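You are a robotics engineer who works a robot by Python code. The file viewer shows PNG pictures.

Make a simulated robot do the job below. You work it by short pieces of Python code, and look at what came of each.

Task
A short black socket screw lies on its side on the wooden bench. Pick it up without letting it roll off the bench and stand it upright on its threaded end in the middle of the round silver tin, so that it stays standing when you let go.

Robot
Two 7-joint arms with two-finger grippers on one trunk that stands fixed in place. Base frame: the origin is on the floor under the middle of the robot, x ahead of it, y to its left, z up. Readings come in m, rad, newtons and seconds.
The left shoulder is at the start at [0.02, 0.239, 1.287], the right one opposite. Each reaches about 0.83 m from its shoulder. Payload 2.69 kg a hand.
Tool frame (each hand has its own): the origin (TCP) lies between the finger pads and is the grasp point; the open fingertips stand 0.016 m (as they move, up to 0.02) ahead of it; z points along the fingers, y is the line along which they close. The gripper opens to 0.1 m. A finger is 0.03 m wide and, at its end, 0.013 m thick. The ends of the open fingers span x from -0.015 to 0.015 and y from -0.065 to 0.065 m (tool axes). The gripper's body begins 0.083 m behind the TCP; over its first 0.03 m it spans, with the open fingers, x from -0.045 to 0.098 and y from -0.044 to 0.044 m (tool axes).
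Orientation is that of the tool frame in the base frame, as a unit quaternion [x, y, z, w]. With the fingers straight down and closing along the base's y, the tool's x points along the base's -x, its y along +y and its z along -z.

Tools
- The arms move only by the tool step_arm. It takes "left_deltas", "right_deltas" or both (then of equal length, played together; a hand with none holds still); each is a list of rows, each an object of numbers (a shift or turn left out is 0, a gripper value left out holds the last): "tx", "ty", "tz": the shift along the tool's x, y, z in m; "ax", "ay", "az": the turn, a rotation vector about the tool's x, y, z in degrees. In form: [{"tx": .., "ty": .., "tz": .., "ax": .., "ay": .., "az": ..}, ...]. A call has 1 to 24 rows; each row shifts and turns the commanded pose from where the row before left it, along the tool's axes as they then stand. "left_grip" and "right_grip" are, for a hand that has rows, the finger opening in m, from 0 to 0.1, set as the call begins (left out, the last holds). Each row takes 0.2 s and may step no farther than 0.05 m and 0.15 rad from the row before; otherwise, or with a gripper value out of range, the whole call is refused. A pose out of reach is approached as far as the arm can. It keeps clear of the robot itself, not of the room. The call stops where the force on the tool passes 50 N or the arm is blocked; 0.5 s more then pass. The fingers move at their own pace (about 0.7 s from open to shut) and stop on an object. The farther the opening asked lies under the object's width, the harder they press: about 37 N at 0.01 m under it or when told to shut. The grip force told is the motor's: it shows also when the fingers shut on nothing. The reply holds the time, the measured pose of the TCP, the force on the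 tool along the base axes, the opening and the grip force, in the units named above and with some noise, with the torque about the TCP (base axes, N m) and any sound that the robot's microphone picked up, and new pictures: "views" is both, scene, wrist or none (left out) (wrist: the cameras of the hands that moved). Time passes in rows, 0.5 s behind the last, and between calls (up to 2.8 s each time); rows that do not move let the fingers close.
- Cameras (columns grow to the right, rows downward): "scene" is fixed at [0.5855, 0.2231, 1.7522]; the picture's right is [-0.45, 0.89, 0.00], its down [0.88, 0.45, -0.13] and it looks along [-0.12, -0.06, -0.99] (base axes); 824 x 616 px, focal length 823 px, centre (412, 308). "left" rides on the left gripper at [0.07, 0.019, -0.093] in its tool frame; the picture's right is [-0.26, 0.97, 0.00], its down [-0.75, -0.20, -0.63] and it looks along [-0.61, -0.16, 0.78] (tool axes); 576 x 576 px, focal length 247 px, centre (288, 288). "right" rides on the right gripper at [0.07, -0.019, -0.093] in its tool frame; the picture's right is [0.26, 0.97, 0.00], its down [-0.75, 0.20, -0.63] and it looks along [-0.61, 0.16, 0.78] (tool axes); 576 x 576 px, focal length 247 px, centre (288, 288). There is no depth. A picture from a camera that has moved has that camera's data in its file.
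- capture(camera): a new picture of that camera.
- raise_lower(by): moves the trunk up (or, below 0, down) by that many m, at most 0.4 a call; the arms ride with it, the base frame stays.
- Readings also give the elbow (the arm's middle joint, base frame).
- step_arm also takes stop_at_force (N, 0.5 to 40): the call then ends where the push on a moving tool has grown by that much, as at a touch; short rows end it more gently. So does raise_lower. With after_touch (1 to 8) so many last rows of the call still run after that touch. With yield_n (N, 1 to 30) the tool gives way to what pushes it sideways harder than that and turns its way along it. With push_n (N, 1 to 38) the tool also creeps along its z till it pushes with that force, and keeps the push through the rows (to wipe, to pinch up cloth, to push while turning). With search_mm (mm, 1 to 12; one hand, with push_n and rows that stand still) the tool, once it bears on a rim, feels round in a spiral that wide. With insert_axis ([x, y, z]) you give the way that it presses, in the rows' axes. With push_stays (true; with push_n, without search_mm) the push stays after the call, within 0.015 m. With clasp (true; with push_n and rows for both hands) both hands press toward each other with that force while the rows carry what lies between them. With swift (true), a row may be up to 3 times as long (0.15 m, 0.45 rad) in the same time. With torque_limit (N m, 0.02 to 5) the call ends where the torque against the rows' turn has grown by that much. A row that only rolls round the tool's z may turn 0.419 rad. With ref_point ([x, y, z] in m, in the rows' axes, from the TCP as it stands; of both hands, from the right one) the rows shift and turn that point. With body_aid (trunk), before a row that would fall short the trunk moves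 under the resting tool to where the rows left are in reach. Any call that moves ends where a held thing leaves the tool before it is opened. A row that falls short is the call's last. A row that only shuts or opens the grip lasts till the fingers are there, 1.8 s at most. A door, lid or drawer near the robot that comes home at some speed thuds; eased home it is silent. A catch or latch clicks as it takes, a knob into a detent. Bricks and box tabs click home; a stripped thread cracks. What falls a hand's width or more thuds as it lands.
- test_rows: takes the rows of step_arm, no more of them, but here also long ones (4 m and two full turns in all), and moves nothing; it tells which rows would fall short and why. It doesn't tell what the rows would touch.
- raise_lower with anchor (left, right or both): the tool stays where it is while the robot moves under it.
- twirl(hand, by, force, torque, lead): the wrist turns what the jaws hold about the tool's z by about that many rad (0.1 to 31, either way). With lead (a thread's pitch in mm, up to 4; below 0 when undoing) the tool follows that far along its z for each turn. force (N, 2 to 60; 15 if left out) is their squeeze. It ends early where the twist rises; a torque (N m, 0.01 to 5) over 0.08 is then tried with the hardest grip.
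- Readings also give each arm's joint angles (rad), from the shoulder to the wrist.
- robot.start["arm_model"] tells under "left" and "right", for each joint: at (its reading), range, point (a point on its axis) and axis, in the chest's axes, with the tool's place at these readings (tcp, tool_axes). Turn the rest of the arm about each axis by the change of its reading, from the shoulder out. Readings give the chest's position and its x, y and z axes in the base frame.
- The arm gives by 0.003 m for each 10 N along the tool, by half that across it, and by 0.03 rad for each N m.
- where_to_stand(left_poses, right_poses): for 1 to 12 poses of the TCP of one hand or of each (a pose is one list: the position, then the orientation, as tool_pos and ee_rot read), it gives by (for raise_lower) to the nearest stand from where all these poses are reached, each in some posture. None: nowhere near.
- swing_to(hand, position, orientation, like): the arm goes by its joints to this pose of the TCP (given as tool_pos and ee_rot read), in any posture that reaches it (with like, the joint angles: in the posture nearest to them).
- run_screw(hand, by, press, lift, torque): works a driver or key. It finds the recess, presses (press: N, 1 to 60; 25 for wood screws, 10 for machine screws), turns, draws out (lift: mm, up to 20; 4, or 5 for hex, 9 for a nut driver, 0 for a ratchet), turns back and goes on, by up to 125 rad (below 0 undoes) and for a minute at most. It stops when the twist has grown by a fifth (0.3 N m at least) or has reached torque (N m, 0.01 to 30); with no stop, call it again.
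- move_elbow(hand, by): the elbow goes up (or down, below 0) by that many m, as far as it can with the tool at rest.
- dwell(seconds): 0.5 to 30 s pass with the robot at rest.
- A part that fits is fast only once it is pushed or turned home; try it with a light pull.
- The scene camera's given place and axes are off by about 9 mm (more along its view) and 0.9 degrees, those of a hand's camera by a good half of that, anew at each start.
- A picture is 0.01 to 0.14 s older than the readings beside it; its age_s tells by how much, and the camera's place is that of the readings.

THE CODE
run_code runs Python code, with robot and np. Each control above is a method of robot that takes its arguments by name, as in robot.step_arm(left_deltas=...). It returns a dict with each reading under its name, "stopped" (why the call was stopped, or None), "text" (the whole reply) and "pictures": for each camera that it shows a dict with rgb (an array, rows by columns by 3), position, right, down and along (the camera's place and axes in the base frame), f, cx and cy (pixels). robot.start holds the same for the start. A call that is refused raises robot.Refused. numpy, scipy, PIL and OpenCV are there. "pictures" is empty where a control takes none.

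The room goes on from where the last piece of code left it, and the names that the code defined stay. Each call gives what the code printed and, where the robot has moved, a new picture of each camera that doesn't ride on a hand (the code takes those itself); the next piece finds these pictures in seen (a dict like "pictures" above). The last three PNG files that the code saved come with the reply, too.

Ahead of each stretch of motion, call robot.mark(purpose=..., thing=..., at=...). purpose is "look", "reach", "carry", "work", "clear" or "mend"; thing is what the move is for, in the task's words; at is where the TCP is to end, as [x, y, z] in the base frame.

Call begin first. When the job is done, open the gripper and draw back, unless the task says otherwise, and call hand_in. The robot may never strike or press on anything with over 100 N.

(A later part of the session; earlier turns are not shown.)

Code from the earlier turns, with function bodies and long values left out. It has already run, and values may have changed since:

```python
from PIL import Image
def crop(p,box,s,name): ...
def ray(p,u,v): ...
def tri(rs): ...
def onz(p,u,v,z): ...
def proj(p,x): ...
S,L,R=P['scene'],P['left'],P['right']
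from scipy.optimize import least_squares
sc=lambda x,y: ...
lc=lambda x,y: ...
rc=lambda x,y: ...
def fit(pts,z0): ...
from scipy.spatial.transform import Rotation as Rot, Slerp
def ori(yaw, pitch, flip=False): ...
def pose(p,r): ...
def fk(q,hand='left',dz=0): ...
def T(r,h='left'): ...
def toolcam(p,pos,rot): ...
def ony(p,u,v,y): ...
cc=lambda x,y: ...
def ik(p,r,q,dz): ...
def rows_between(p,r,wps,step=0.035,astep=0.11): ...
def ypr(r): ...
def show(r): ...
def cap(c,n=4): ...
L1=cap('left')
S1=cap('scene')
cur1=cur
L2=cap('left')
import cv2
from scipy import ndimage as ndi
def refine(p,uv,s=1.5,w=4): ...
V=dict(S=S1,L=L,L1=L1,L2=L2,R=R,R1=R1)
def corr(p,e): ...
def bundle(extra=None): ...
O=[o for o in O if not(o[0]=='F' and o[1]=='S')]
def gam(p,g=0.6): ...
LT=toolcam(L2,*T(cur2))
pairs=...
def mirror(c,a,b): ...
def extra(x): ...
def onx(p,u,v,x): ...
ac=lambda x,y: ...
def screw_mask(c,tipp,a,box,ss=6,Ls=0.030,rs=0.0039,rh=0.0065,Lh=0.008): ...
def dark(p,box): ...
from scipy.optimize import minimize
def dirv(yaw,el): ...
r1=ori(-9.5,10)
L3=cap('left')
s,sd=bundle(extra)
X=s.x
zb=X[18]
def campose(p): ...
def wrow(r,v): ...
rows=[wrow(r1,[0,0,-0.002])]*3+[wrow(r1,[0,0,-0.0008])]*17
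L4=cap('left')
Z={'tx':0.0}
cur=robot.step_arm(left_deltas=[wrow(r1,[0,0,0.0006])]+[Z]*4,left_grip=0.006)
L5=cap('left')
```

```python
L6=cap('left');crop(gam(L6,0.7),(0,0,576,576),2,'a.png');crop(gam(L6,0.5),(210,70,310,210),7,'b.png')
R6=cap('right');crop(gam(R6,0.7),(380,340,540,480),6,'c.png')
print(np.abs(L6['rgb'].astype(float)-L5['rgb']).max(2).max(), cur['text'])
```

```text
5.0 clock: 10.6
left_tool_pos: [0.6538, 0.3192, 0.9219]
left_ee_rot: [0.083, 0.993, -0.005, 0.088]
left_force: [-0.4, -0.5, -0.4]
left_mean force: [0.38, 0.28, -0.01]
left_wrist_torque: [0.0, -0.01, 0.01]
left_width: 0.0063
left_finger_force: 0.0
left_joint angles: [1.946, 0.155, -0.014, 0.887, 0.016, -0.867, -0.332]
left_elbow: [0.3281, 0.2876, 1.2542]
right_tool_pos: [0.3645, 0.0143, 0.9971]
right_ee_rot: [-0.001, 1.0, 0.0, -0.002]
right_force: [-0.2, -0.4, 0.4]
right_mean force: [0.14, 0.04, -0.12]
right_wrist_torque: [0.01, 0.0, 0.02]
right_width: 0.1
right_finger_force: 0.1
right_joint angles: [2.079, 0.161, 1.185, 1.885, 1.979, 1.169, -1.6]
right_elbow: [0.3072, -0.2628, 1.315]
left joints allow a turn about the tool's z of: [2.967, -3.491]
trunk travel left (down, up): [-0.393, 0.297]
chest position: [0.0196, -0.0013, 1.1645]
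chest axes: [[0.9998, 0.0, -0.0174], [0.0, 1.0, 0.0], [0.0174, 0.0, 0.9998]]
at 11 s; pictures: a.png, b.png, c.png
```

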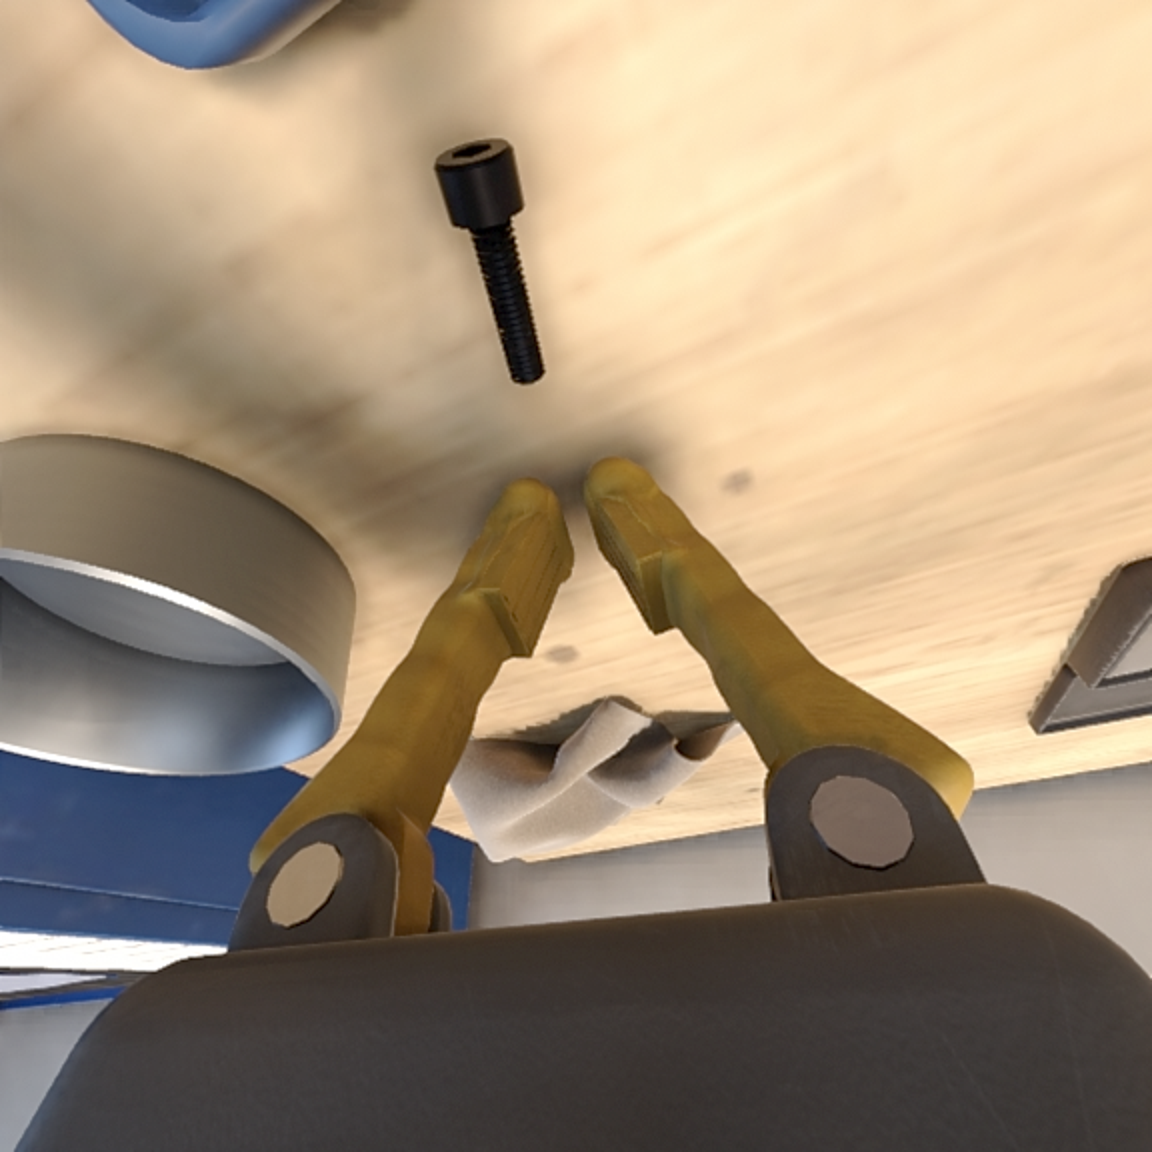

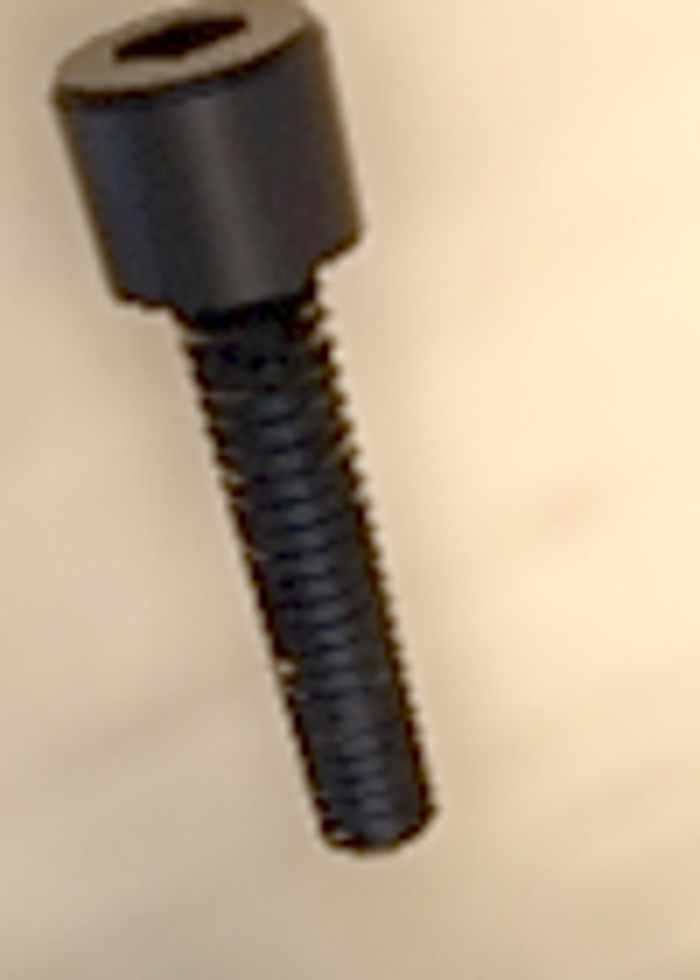

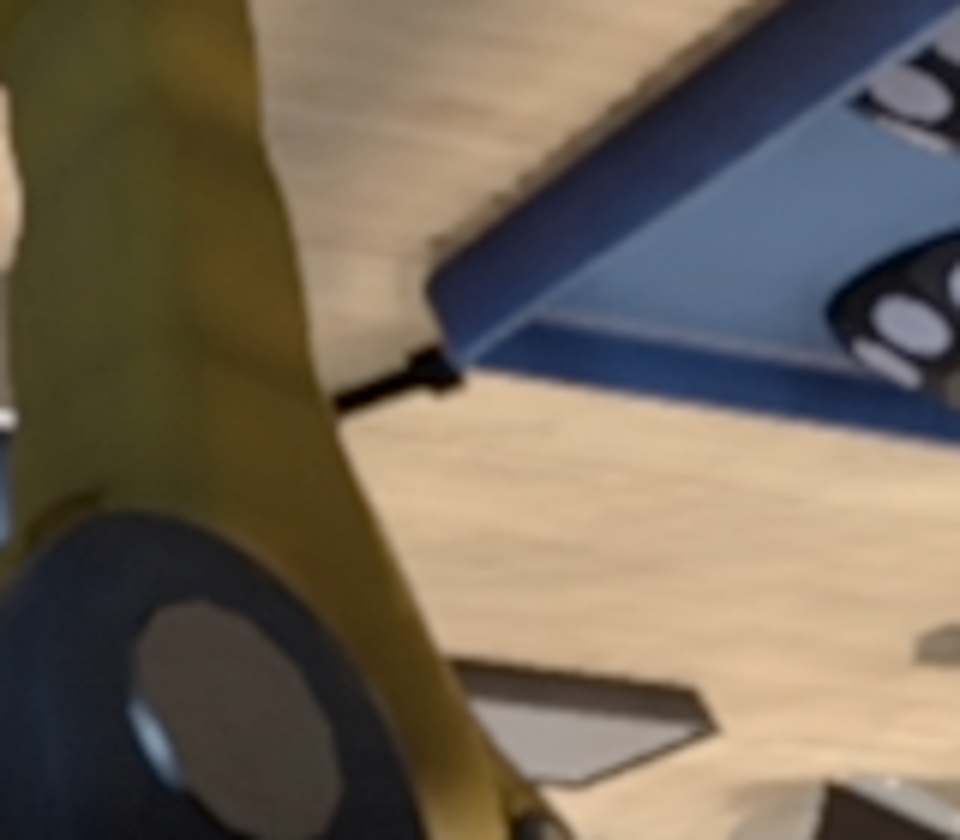

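```python
crop(gam(L2,0.8),(10,185,220,335),6,'a.png')
crop(gam(L1,0.8),(170,90,390,300),5,'b.png')
crop(gam(S1,0.8),(490,280,730,520),5,'c.png')
cT=corr(LT,X[6:12])
a5=lambda x,y:(170+x/5,150+y/5)
for k,v in dict(nb=((398,722),(748,650)),fb=((478,890),(787,833)),nt=((505,527),(640,497))).items(): m=mirror(cT,a5(*v[0]),a5(*v[1]));print(k,m[0].round(4),m[1].round(1))
for k,v in pairs.items(): m=mirror(cT,*v);print(k,m[0].round(4))
for q,xx in [((611,470),0.01),((650,625),-0.011),((545,500),0.01),((585,640),-0.011)]: print(q,onx(cT,*a5(*q),xx).round(4))
c=corr(L6,X[6:12]);box=(205,60,285,200);D=dark(L6,box)
def dark(p,box,k=25):
    g=p['rgb'].astype(float).mean(2)
    bg=ndi.gaussian_filter(ndi.grey_closing(ndi.gaussian_filter(g,1),size=(k,k)),2)
    return np.clip((1-g/bg-0.15)/0.5,0,1)[box[1]:box[3],box[0]:box[2]]
D=dark(L6,box,55)
f=lambda x:((ndi.gaussian_filter(screw_mask(c,np.array([x[0]/1000,x[1]/1000,zb+0.004]),dirv(x[2],4.8),box,Ls=x[3]/1000,rs=x[4]/1000,rh=x[5]/1000,Lh=x[6]/1000)[0]-D,0.7))**2).sum()
r=minimize(f,[624,324,170,29,3.8,6.2,8],method='Powell');print(r.x.round(2),r.fun)
c=corr(L4,X[6:12]);box=(250,170,308,262);D=dark(L4,box,35)
r=minimize(f,[618,324,-9.5,29,3.8,6.2,8],method='Powell');print(r.x.round(2),r.fun)
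a,b=campose(L4);print(b.inv().apply(np.array([r.x[0]/1000,r.x[1]/1000,zb+0.004])+dirv(r.x[2],4.8)*0.033-a))
```

```text
nb [ 0.009   0.0134 -0.024 ] [0. 0. 0. 0.]
fb [-0.0105  0.0133 -0.024 ] [-0.  -0.1  0.   0.1]
nt [0.0086 0.0063 0.0016] [ 0.   0.1 -0.  -0. ]
nb [ 0.0097  0.0204 -0.0231]
fb [-0.0094  0.0201 -0.0235]
nt [0.0087 0.0179 0.0035]
disc [ 0.0116  0.0299 -0.0736]
nb0 [ 0.0093  0.0403 -0.0227]
fb0 [-0.0099  0.0402 -0.0233]
nt0 [0.0084 0.0485 0.0035]
(611, 470) [0.01  0.004 0.005]
(650, 625) [-0.011   0.0032  0.0092]
(545, 500) [ 0.01   -0.0021  0.0023]
(585, 640) [-0.011  -0.0039  0.009 ]
[621.12 322.83 165.13  29.32   3.63   6.23   7.76] 35.21689578187527
[616.68 323.51  -9.06  28.07   3.65   7.32   7.44] 116.53054818117958
[ 0.00506152 -0.0001372   0.01414124]
at 11 s; pictures: a.png, b.png, c.png
```

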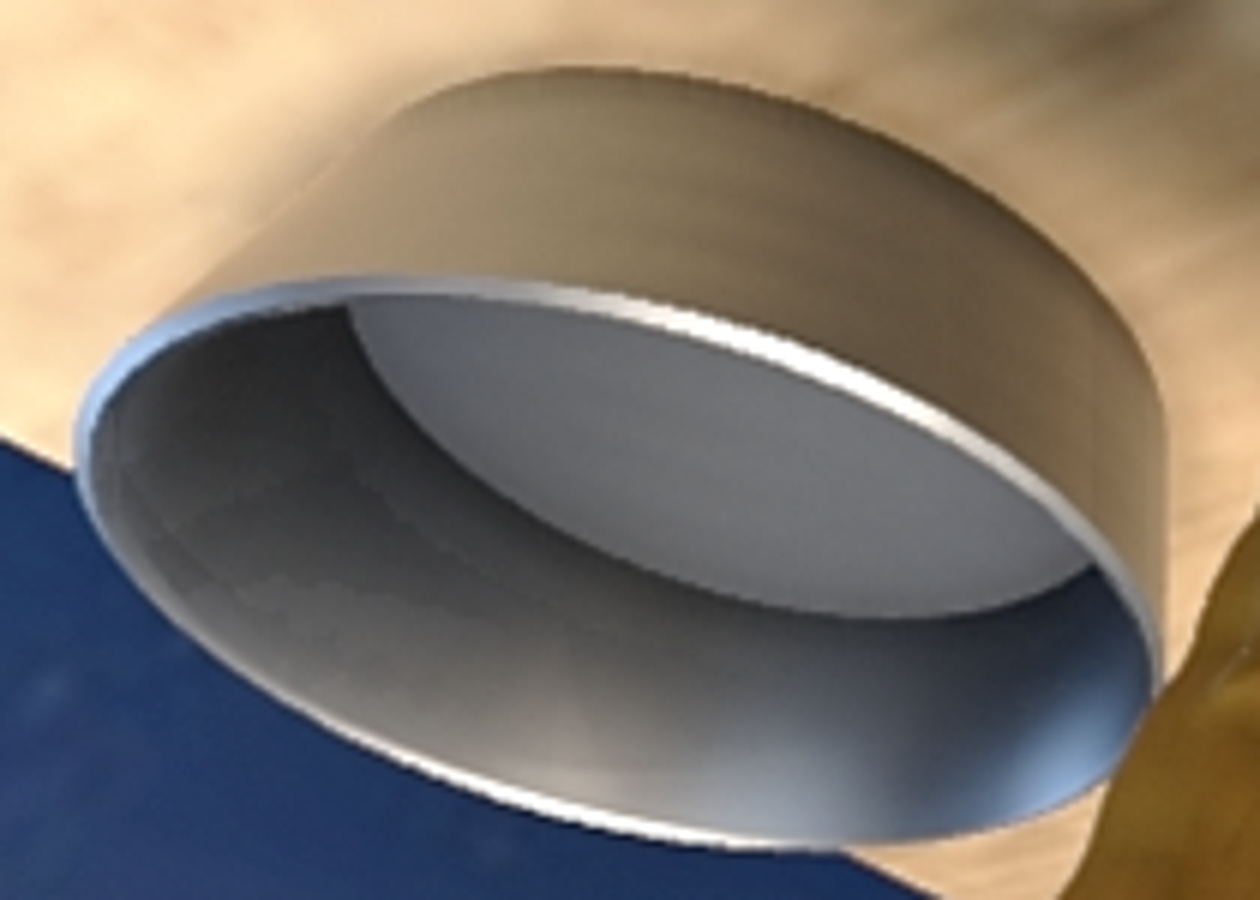

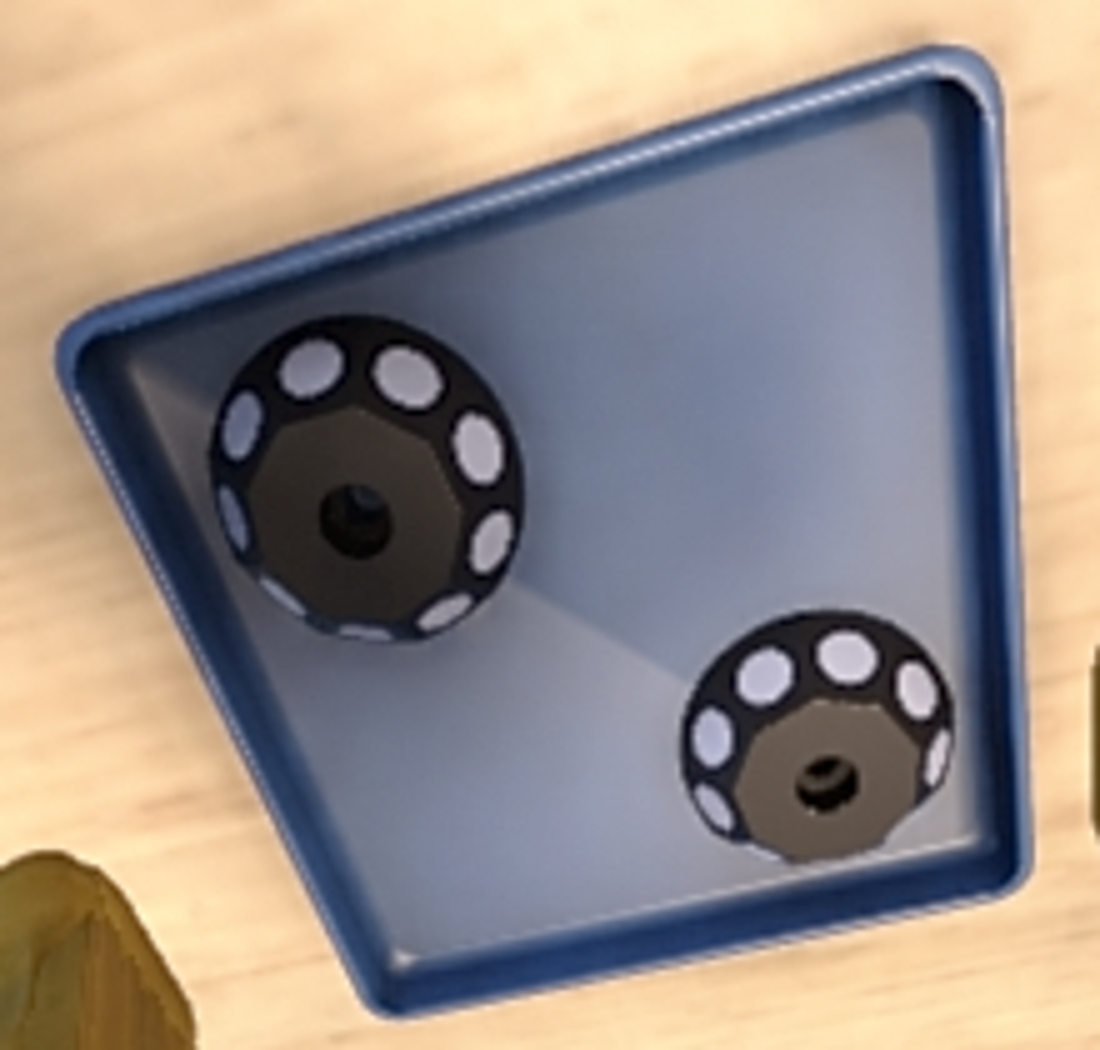

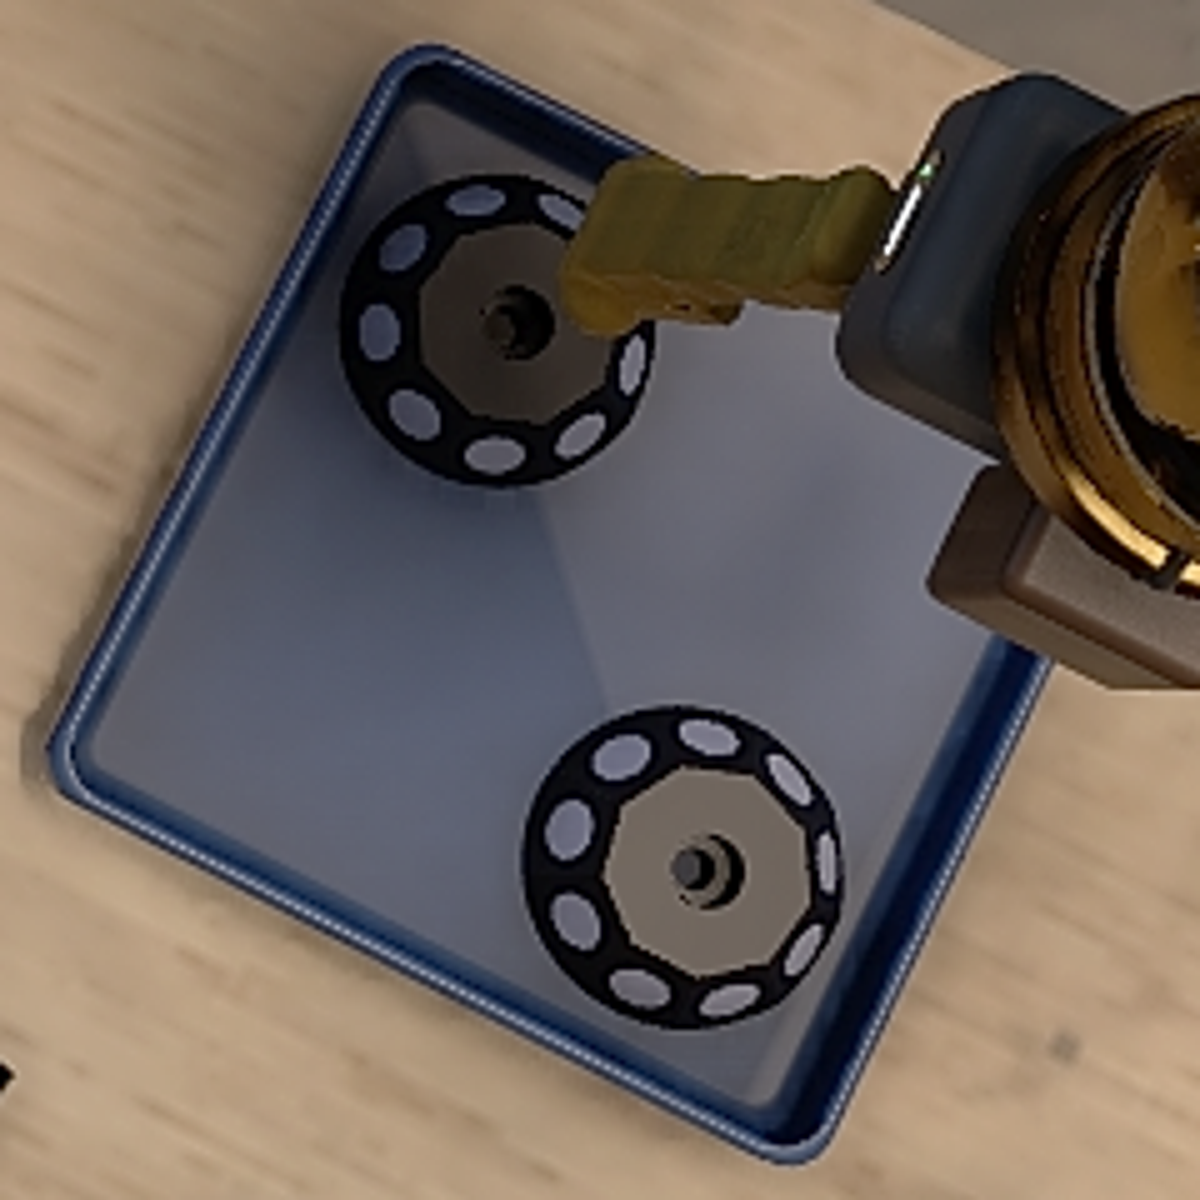

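```python
cS=corr(S1,X[:6]);cL=corr(L,X[6:12]);cL1=corr(L1,X[6:12]);cL2=corr(L2,X[6:12]);cL6=corr(L6,X[6:12]);cR=corr(R,X[12:18]);cR6=corr(R6,X[12:18]);cL3=corr(L3,X[6:12])
b5=lambda x,y:(170+x/5,90+y/5);c5=lambda x,y:(490+x/5,280+y/5);a6=lambda x,y:(10+x/6,185+y/6)
print('cone1',tri([ray(cS,*c5(517,323)),ray(cL1,*b5(354,521))]))
print('cone2',tri([ray(cS,*c5(708,871)),ray(cL1,*b5(827,785))]))
print('tray corner',tri([ray(cS,*c5(62,780)),ray(cL1,*b5(378,1012)),ray(cL2,178,88),ray(cL6,95,28)]))
print('tray corner',tri([ray(cS,*c5(420,52)),ray(cL1,*b5(70,338))]))
rim=[(cS,np.array(sc(*q))+.5) for q in [(99,400),(385,110),(671,400),(385,691),(183,196),(588,197),(587,605),(183,605)]]+[(cL2,a6(*q)) for q in [(73,460),(150,600),(300,712),(500,803),(800,853),(1000,828),(1110,778),(1165,670),(100,380)]]
flo=[(cS,np.array(sc(*q))+.5) for q in [(161,392),(396,154),(631,392),(396,630)]]+[(cL2,a6(*q)) for q in [(350,310),(400,408),(500,497),(700,590),(900,620),(1000,607),(1090,568)]]
bot=[(cL2,a6(*q)) for q in [(420,100),(500,74),(590,66),(700,78),(900,143),(1050,245),(1140,350)]]
print(fit(rim,0.93));print(fit(flo,0.9))
print([np.linalg.norm(onz(p,*uv,zb)[:2]-fit(flo,0.9)[0][:2]).round(4) for p,uv in bot])
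print('screw head in R',proj(cR6,[0.5892,0.3313,zb+0.0068]),(380+432/6,340+370/6))
# brown box corner, from two scene pictures (hand moved 0.12 down)
cS0=dict(cS);cS0['position']=cS['position']-[0,0,0.12]
x,e=tri([ray(cS0,744,394),ray(cS,*c5(927,590))]);print('box',T(cur1)[1].inv().apply(x-T(cur1)[0]),e)
```

```text
cone1 (array([0.44152908, 0.34857437, 0.92382085]), [np.float64(2.8999266076433e-05), np.float64(2.8999266076399023e-05)])
cone2 (array([0.52120431, 0.42803106, 0.92353005]), [np.float64(1.7841150155188326e-05), np.float64(1.7841150155088925e-05)])
tray corner (array([0.56306317, 0.30817374, 0.91653134]), [np.float64(0.0007401037471000764), np.float64(0.0016026187948752874), np.float64(0.00011888192621864626), np.float64(0.0010842517025945822)])
tray corner (array([0.3999994 , 0.30881457, 0.9162928 ]), [np.float64(0.00046915420312120237), np.float64(0.00046915420312125707)])
(array([0.63454089, 0.19678277, 0.93859359, 0.05467828]), array([ 0.1,  0.4,  0.3,  0.2,  0.3,  0.1,  0.3, -0.2, -0.3, -0.8, -0.6,
        1.3,  0.6, -1.2, -0.6,  0.2, -0.3]))
(array([0.63463511, 0.19690349, 0.9011274 , 0.04713382]), array([ 0.1,  0.3,  0.1, -0.2, -0.6, -0. ,  0.2,  0.1,  0. , -0.2,  0.1]))
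[np.float64(0.0498), np.float64(0.0498), np.float64(0.0499), np.float64(0.0497), np.float64(0.0496), np.float64(0.0489), np.float64(0.0493)]
screw head in R [452.25548163 400.66444471] (452.0, 401.6666666666667)
box [-0.05333113 -0.01806534 -0.09688538] [np.float64(0.0001849620061816545), np.float64(0.00018496200618170814)]
at 11 s; pictures: none, as the robot has not moved
```

```python
def rayseg(c,uv,A,B):
    o,d=ray(c,*uv);ts=np.linspace(0,1,41)[:,None];Pp=A+(B-A)*ts-o
    return np.min(np.linalg.norm(np.cross(Pp,d),axis=1))
a10=lambda x,y:(150+x/10,250+y/10);b8=lambda x,y:(375+x/8,195+y/8)
sil={0.0322:([ac(*q) for q in[(160,380),(200,310),(240,275),(285,262),(350,292),(380,325),(420,430),(452,510),(453,560),(440,598)]],[ac(*q) for q in[(865,440),(840,345),(821,230),(840,160),(880,120),(930,105),(990,120),(1045,160)]]),
0.1:([a10(*q) for q in[(130,285),(165,185),(220,125),(300,100),(390,135),(450,190),(520,300),(580,410),(596,490),(585,540)]],[b8(*q) for q in[(110,460),(108,330),(112,215),(150,135),(200,97),(262,83),(340,103),(420,170)]]),
0.0063:([a5(*q) for q in[(405,485),(435,455),(470,444),(520,465),(545,500),(565,560),(585,635),(578,685)]],[a5(*q) for q in[(650,625),(628,550),(611,470),(625,425),(685,391),(730,402),(770,432)]])}
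def capres(x,cT=cT):
    r=[];hl,rad,x0=x[:3]
    for i,(w,(l,rr)) in enumerate(sil.items()):
        y,z=x[3+2*i:5+2*i]
        for sg,pts in((-1,l),(1,rr)):
            for uv in pts: r.append((rayseg(cT,uv,np.array([x0-hl,sg*y,z]),np.array([x0+hl,sg*y,z]))-rad)*1000)
    return np.r_[r,x0*1000]
s2=least_squares(capres,[0.0085,0.0065,0,0.0226,0.012,0.0565,0.009,0.0097,0.01],x_scale=0.001)
print(s2.x.round(4),s2.fun.round(1))
print([onz(cL6,u/2,v/2,0.9155).round(4) for u,v in[(90,0),(140,50),(195,68),(250,58),(300,28),(338,0)]])
print([onz(cL2,u/2,v/2,0.9155).round(4) for u,v in[(210,0),(320,160),(365,181),(400,168),(500,98),(648,0)]])
```

```text
[ 0.0074  0.0078 -0.0009  0.0232  0.0086  0.0547  0.0053  0.011   0.0067] [ 0.5 -0.6 -0.2  0.3  0.   0.2 -0.   0.  -0.   0.2 -0.3  0.  -0.1  0.1
  0.2  0.1 -0.2  0.2  0.1 -0.6 -0.1  0.3 -0.2  0.1  0.2 -0.   0.1  0.3
 -0.4 -0.3 -0.2  0.2  0.3  0.1 -0.3  0.3 -0.6 -0.3  0.2  0.1  0.2  0.2
 -0.1  0.1 -0.3 -0.2 -0.2  0.1  0.1 -0.2  0.4 -0.9]
[array([0.5561, 0.3029, 0.9155]), array([0.5608, 0.304 , 0.9155]), array([0.5643, 0.3084, 0.9155]), array([0.5664, 0.315 , 0.9155]), array([0.567 , 0.3222, 0.9155]), array([0.5671, 0.3277, 0.9155])]
[array([0.5343, 0.303 , 0.9155]), array([0.5581, 0.303 , 0.9155]), array([0.5647, 0.3088, 0.9155]), array([0.5661, 0.317 , 0.9155]), array([0.5655, 0.3418, 0.9155]), array([0.5655, 0.3723, 0.9155])]
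at 11 s; pictures: none, as the robot has not moved
```

```python
def capz(w): return -0.0745+np.sqrt(0.0870**2-(w/2+0.0075-0.031)**2)
print([capz(w).round(4) for w in sil])
extra0=extra
def extra2(x):
    c=corr(LT,x[6:12]);v=[0.0075,0.0076,0]
    for w in sil: v+=[w/2+0.0075,capz(w)]
    return np.r_[extra0(x),capres(np.array(v),c)/0.5]
s,sd=bundle(extra2);X=s.x;zb=X[18];cT=corr(LT,X[6:12]);print(X[:19].round(4),cT['position'])
def fitlying(p,box,x0,k=55):
    c=corr(p,X[6:12]);D=dark(p,box,k)
    f=lambda x:((ndi.gaussian_filter(screw_mask(c,np.array([x[0]/1000,x[1]/1000,zb+0.004]),dirv(x[2],4.8),box,Ls=x[3]/1000,rs=x[4]/1000,rh=x[5]/1000,Lh=x[6]/1000)[0]-D,0.7))**2).sum()
    r=minimize(f,list(x0)+[29.5,3.7,6.3,8],method='Powell');x=r.x
    return x.round(2),np.array([x[0]/1000,x[1]/1000,zb+0.004])+dirv(x[2],4.8)*(x[3]+x[6]/2)/1000
x,head=fitlying(L6,(205,60,285,200),[621,323,165]);print(x,head)
r2=ori(x[2]-180,38); g=np.array([0.0075,0,capz(0.013)])
tcp2=np.r_[head[:2],zb+0.0075]-r2.apply(g);print(tcp2)
pc=np.array([0.6533,0.319,0.9205])
rows=rows_between(pc,r1,[(pc+[-0.004,0,0.018],ori(-10,13)),(np.r_[0.62,0.325,0.947],ori(-12.5,27)),(tcp2+[0,0,0.02],r2)],step=0.015,astep=0.09)
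t=robot.test_rows(left_deltas=rows)['text'];print(t,len(rows))
assert t.startswith('every') and abs(head[0]-0.59)<0.004
robot.mark(purpose='mend',thing='black socket screw',at=[float(v) for v in tcp2])
cur=robot.step_arm(left_deltas=rows,left_grip=0.021);show(cur)
L7=cap('left');print(campose(L7)[0],ypr(campose(L7)[1]));crop(gam(L7,0.7),(170,150,410,350),5,'a.png');Image.fromarray(L7['rgb']).save('b.png')
```

```text
[np.float64(0.0122), np.float64(0.0084), np.float64(0.0101)]
[ 2.100e-03 -3.000e-04  1.190e-02 -1.900e-03 -3.900e-03 -7.200e-03
 -2.500e-03  5.200e-03 -1.500e-03  3.100e-03  7.200e-03 -2.400e-03
  1.000e-04 -1.400e-03 -2.200e-03 -7.600e-03 -6.200e-03 -6.400e-03
  8.986e-01] [ 0.06765273  0.01573596 -0.09749591]
[617.62 323.98 165.27  29.38   3.65   6.26   7.75] [0.58557552 0.33240687 0.9054114 ]
[0.5848471  0.33259837 0.9192749 ]
every row is in reach 8
Traceback (most recent call last):
  File "code22", line 21, in <module>
    assert t.startswith('every') and abs(head[0]-0.59)<0.004
           ^^^^^^^^^^^^^^^^^^^^^^^^^^^^^^^^^^^^^^^^^^^^^^^^^
AssertionError
at 11 s; pictures: scene
```

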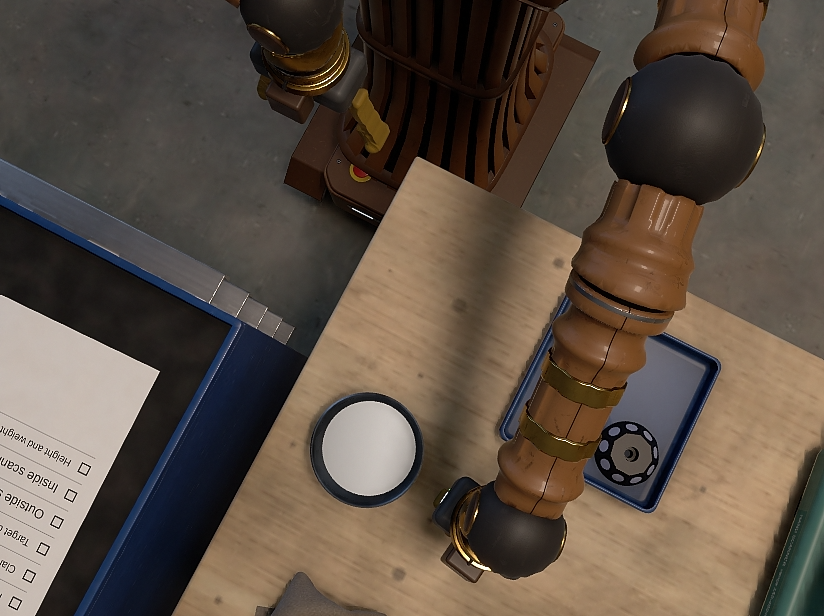

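```python
cS=corr(S1,X[:6]);cL2=corr(L2,X[6:12]);cL6=corr(L6,X[6:12])
rim=[(cS if p['f']>500 else cL2,uv) for p,uv in rim];flo=[(cS if p['f']>500 else cL2,uv) for p,uv in flo]
print(fit(rim,0.93));print(fit(flo,0.9))
edge=[onz(cL6,u/2,v/2,0.917).round(4) for u,v in[(90,0),(140,50),(195,68),(250,58),(300,28),(338,0)]];print(edge)
assert head[0]-edge[3][0]>0.021
robot.mark(purpose='mend',thing='black socket screw',at=[float(v) for v in tcp2])
cur=robot.step_arm(left_deltas=rows,left_grip=0.021);show(cur)
L7=cap('left');print(campose(L7)[0],ypr(campose(L7)[1]));crop(gam(L7,0.7),(170,150,410,350),5,'a.png');Image.fromarray(L7['rgb']).save('b.png')
R7=cap('right');crop(gam(R7,0.7),(400,330,576,506),6,'c.png')
```

```text
(array([0.6312512 , 0.19773088, 0.93917666, 0.05475977]), array([ 0.1,  0.2,  0.3,  0.4,  0.1, -0.1,  0.4, -0.1, -0.1, -0.6, -0.5,
        1.3,  0.5, -1.2, -0.6,  0.1, -0.1]))
(array([0.6312758 , 0.1978838 , 0.9016181 , 0.04719883]), array([ 0.1,  0.1,  0.1, -0. , -0.4,  0.1,  0.3,  0. , -0. , -0.2,  0.1]))
[array([0.5525, 0.304 , 0.917 ]), array([0.5572, 0.3051, 0.917 ]), array([0.5607, 0.3095, 0.917 ]), array([0.5628, 0.3161, 0.917 ]), array([0.5633, 0.3233, 0.917 ]), array([0.5635, 0.3288, 0.917 ])]
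t 13.0 pos [0.5844 0.3336 0.9397] ypr [-15.08  38.11   0.35] F [-0.9, -0.7, 0.4] w 0.0212 gf 0.0 stop None q [2.307, 0.531, 0.096, 1.742, -0.087, 0.033, -0.639]
[0.58390252 0.33155961 0.93905641] [-15.15  38.01   0.25]
at 13 s; pictures: scene, a.png, b.png, c.png
```

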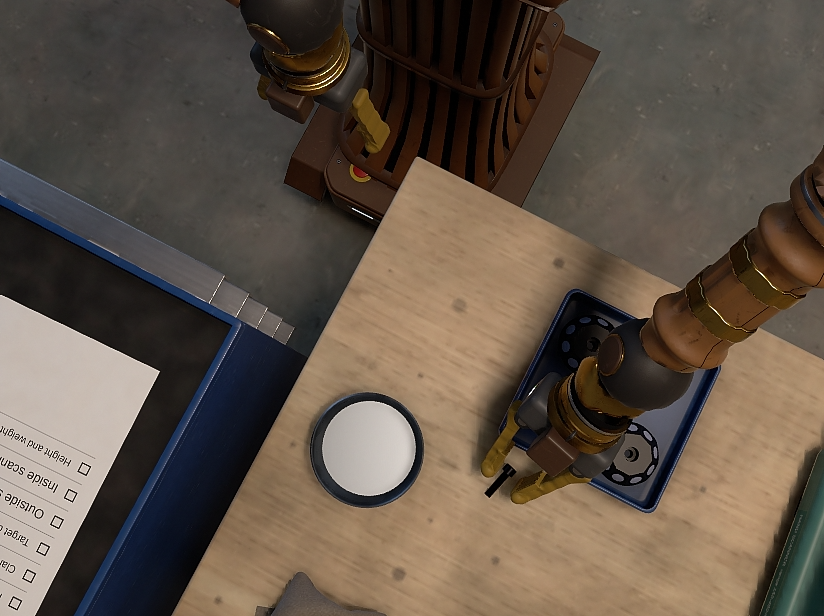

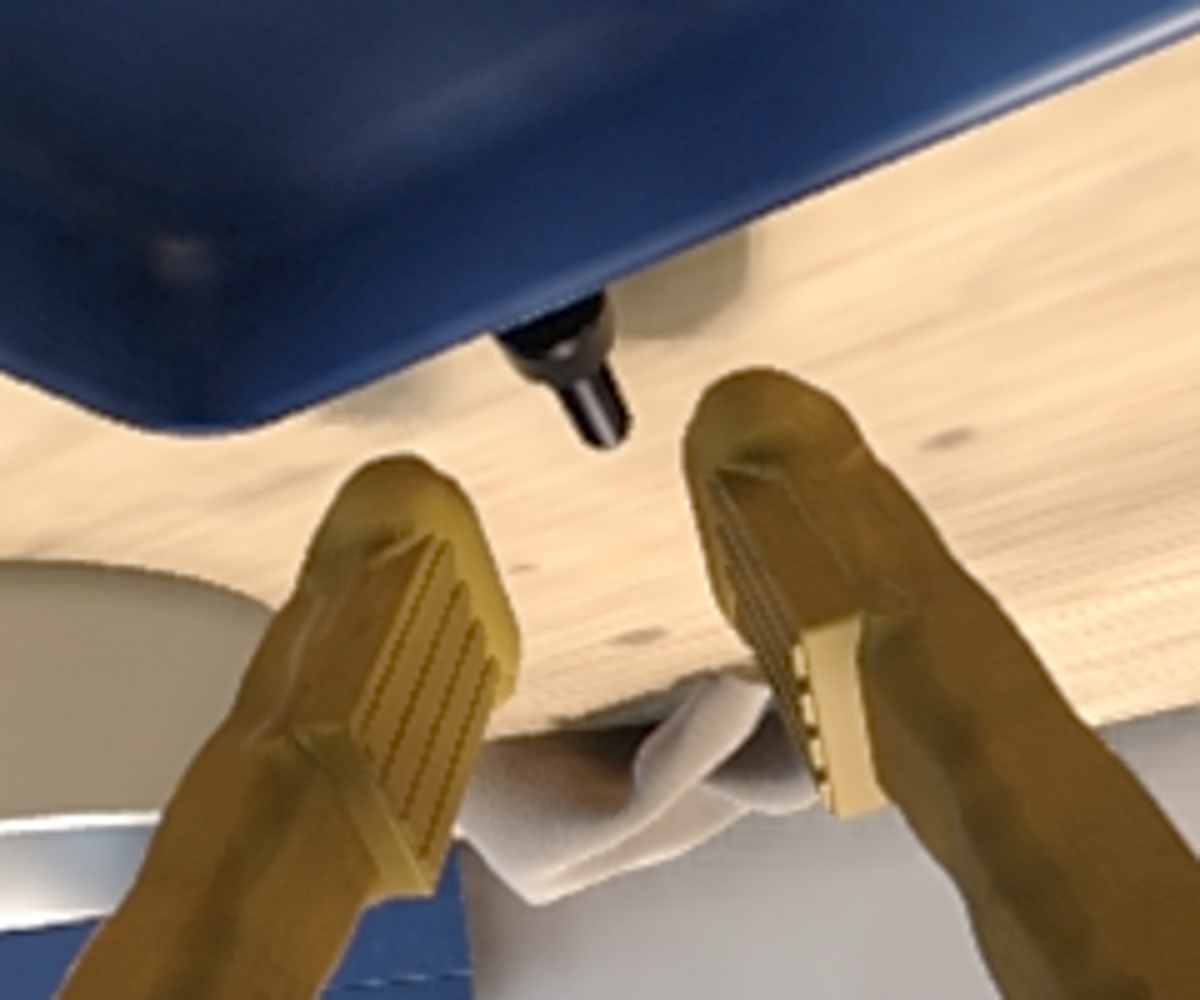

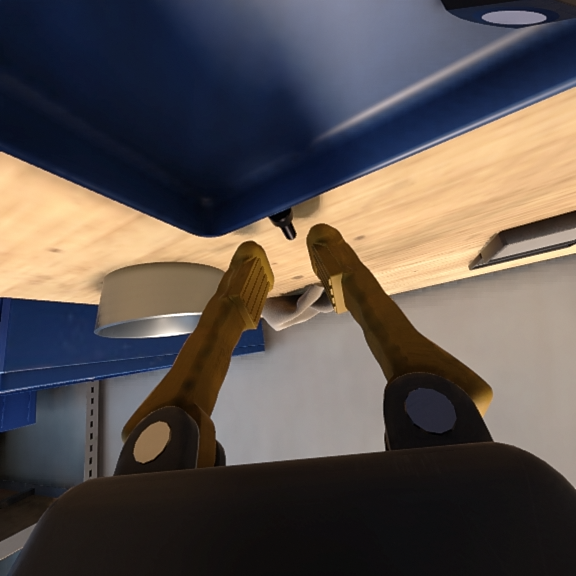

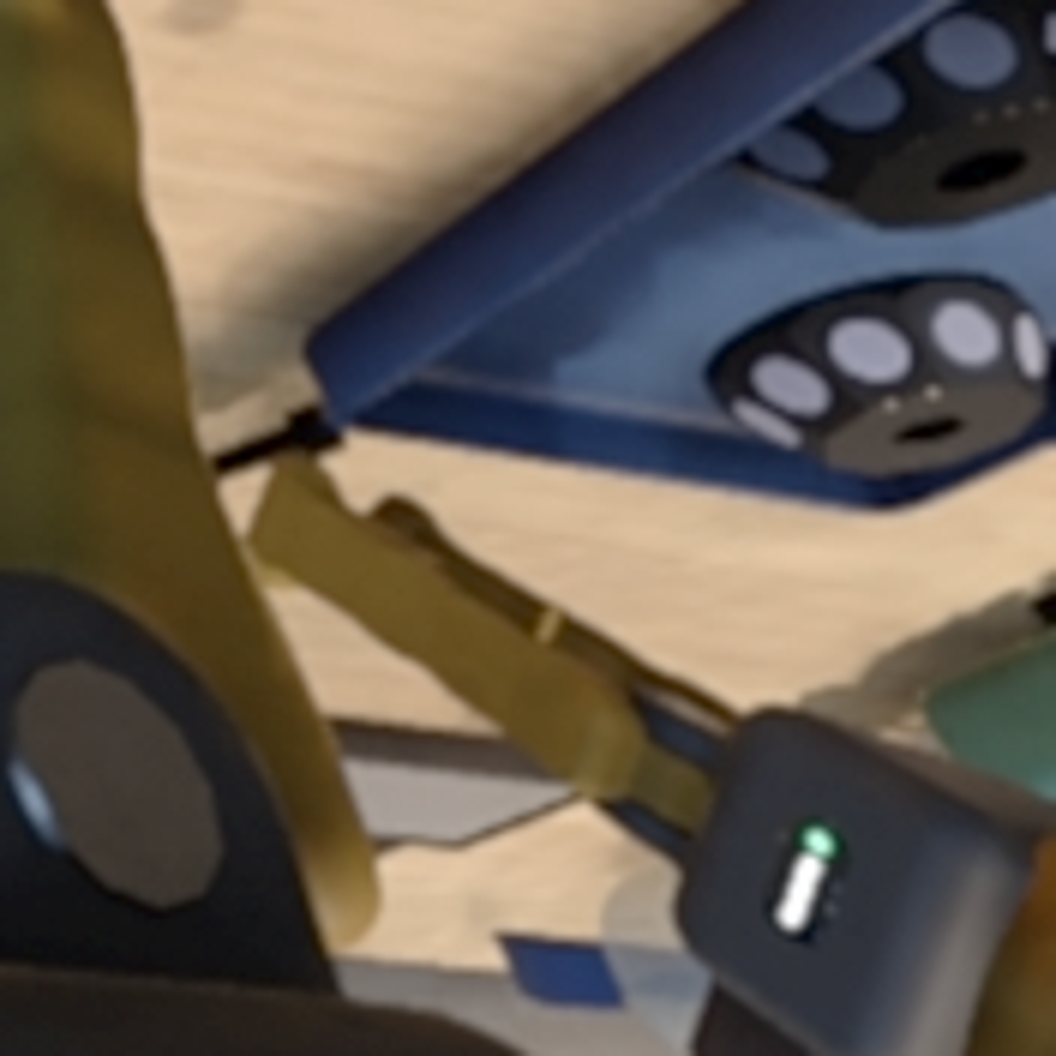

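```python
def overlay(c,box,sc_,name,tp=None,w=None,screw=None,gm=0.7):
    im=np.array(Image.fromarray(gam(c,gm)['rgb']).crop(box).resize(((box[2]-box[0])*sc_,(box[3]-box[1])*sc_),Image.BICUBIC))
    px=lambda x:(proj(c,x)-box[:2])*sc_
    rs=np.random.RandomState(0).randn(600,3);rs/=np.linalg.norm(rs,axis=1)[:,None]
    if tp is not None:
        for sg in(-1,1):
            pts=np.concatenate([tp[0]+tp[1].apply([sx*0.0075,sg*(w/2+0.0075),capz(w)])+rs*0.0075 for sx in(-1,1)])
            cv2.polylines(im,[cv2.convexHull(np.array([px(q) for q in pts]).astype(np.int32))],True,(0,255,0),1)
            cv2.circle(im,tuple(int(v) for v in px(tp[0]+tp[1].apply([0.0075,sg*(w/2),capz(w)]))),3,(255,0,0),-1)
    if screw is not None:
        for h in screw_mask(c,screw[0],screw[1],box,ss=sc_)[1]: cv2.polylines(im,[h//16],True,(0,255,255),1)
    Image.fromarray(im).save(name)
S7=cap('scene');cS7=corr(S7,X[:6])
tp=(tcp2+[0,0,0.02],r2);a_=dirv(x[2],4.8);scr=(head-a_*0.034,a_)
overlay(cS7,(465,430,555,520),12,'a.png',tp,0.0212,scr)
overlay(corr(L7,X[6:12]),(220,190,360,300),8,'b.png',campose(L7),0.0212,scr)
```

```text
at 13 s; pictures: a.png, b.png
```

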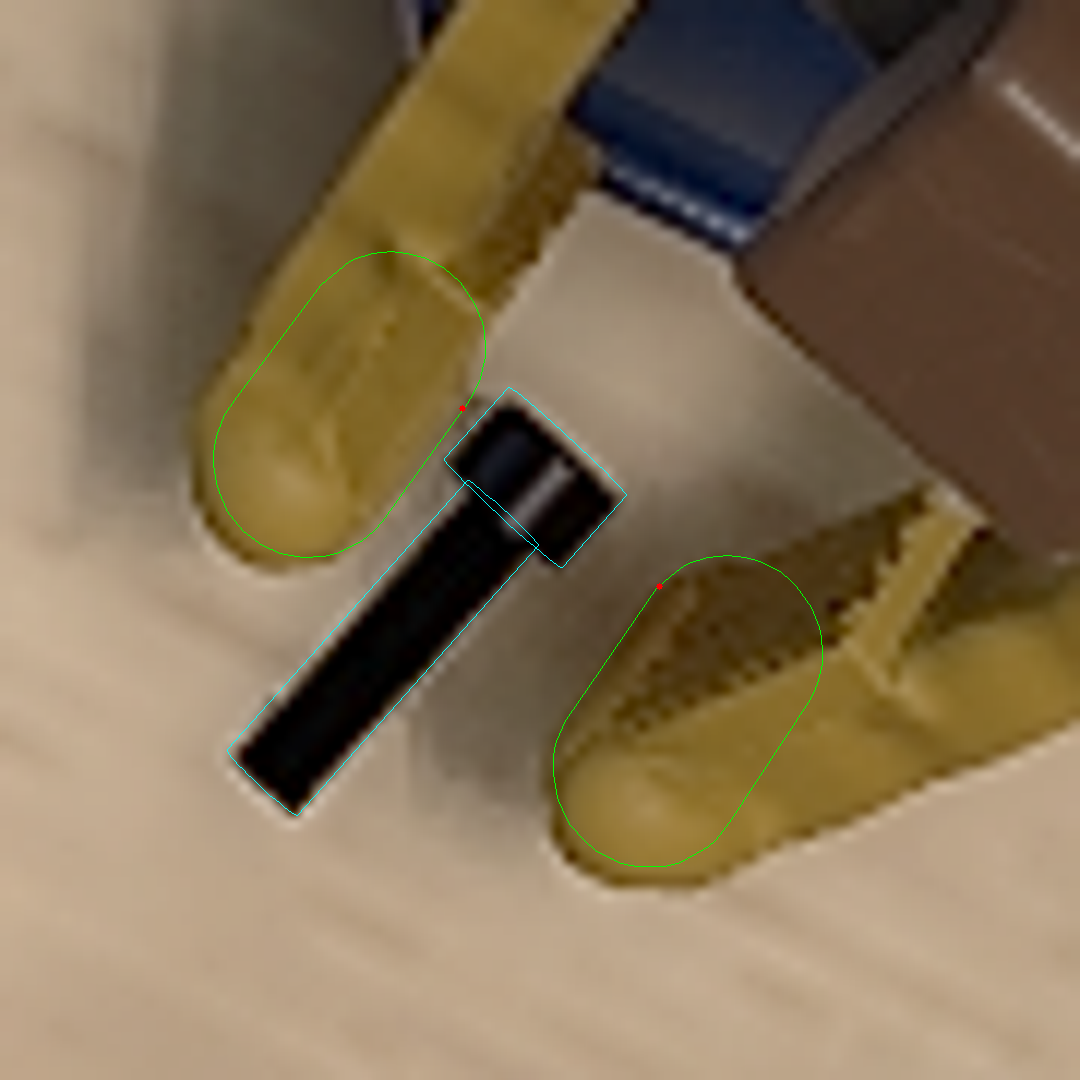

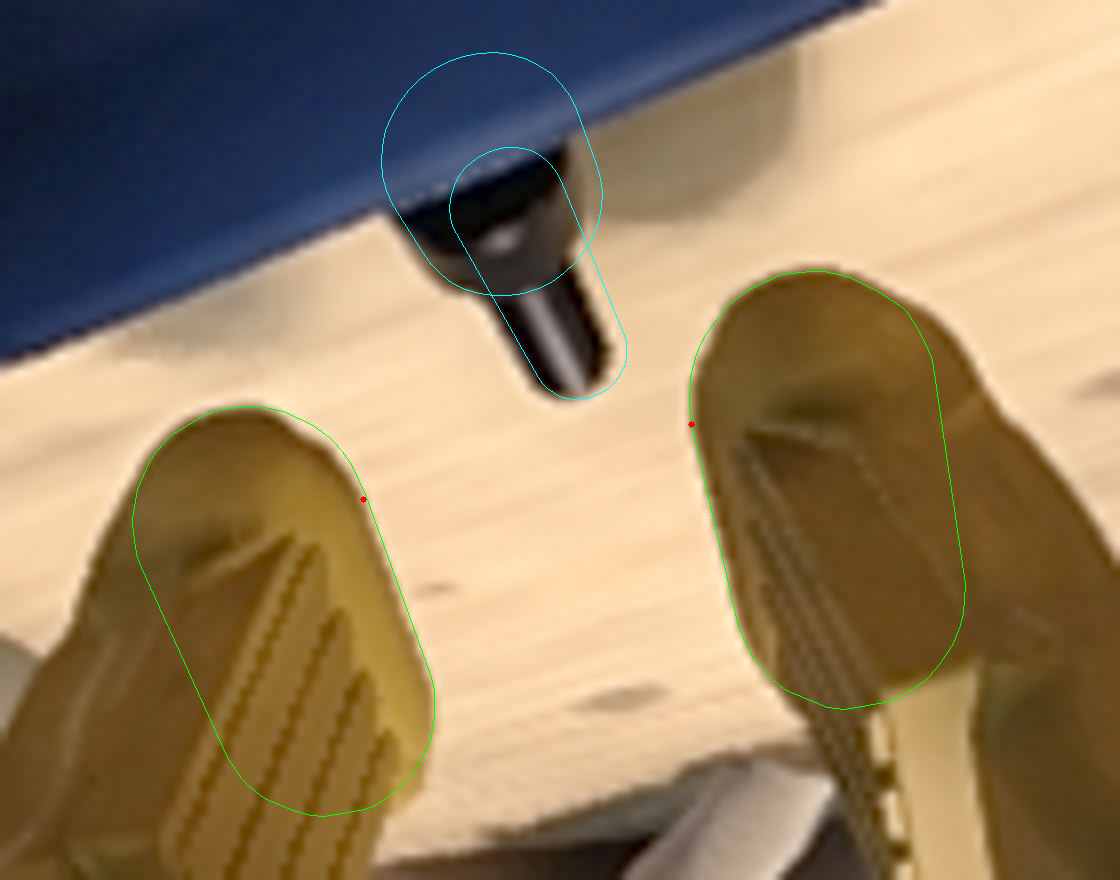

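```python
rows=[wrow(r2,[0,0.0001,-0.003])]*4+[wrow(r2,[0,0,-0.002])]*2+[wrow(r2,[0,0,-0.0007])]*11
cur=robot.step_arm(left_deltas=rows,left_grip=0.018,stop_at_force=2.5);show(cur);print(cur['left_wrist_torque'])
L8=cap('left');print(campose(L8)[0],ypr(campose(L8)[1]))
S8=cap('scene');R8=cap('right')
overlay(corr(S8,X[:6]),(465,430,555,520),12,'a.png',(tcp2,r2),cur['left_width'],scr)
crop(gam(L8,0.7),(170,150,410,350),5,'b.png');crop(gam(R8,0.7),(400,330,576,506),6,'c.png')
```

```text
t 16.1 pos [0.5853 0.3334 0.9216] ypr [-14.89  38.13   0.16] F [1.0, 1.4, 1.9] w 0.0183 gf 0.1 stop stopped in row 13 (left hand): the force on the tool changed by as much as was asked; the commanded pose now lies on the row's line, as far along as the tool got q [2.251, 0.548, 0.12, 1.723, -0.099, 0.058, -0.648]
[0.02, 0.05, 0.05]
[0.58516301 0.3319655  0.92051209] [-14.99  37.91   0.06]
at 16 s; pictures: scene, a.png, b.png, c.png
```

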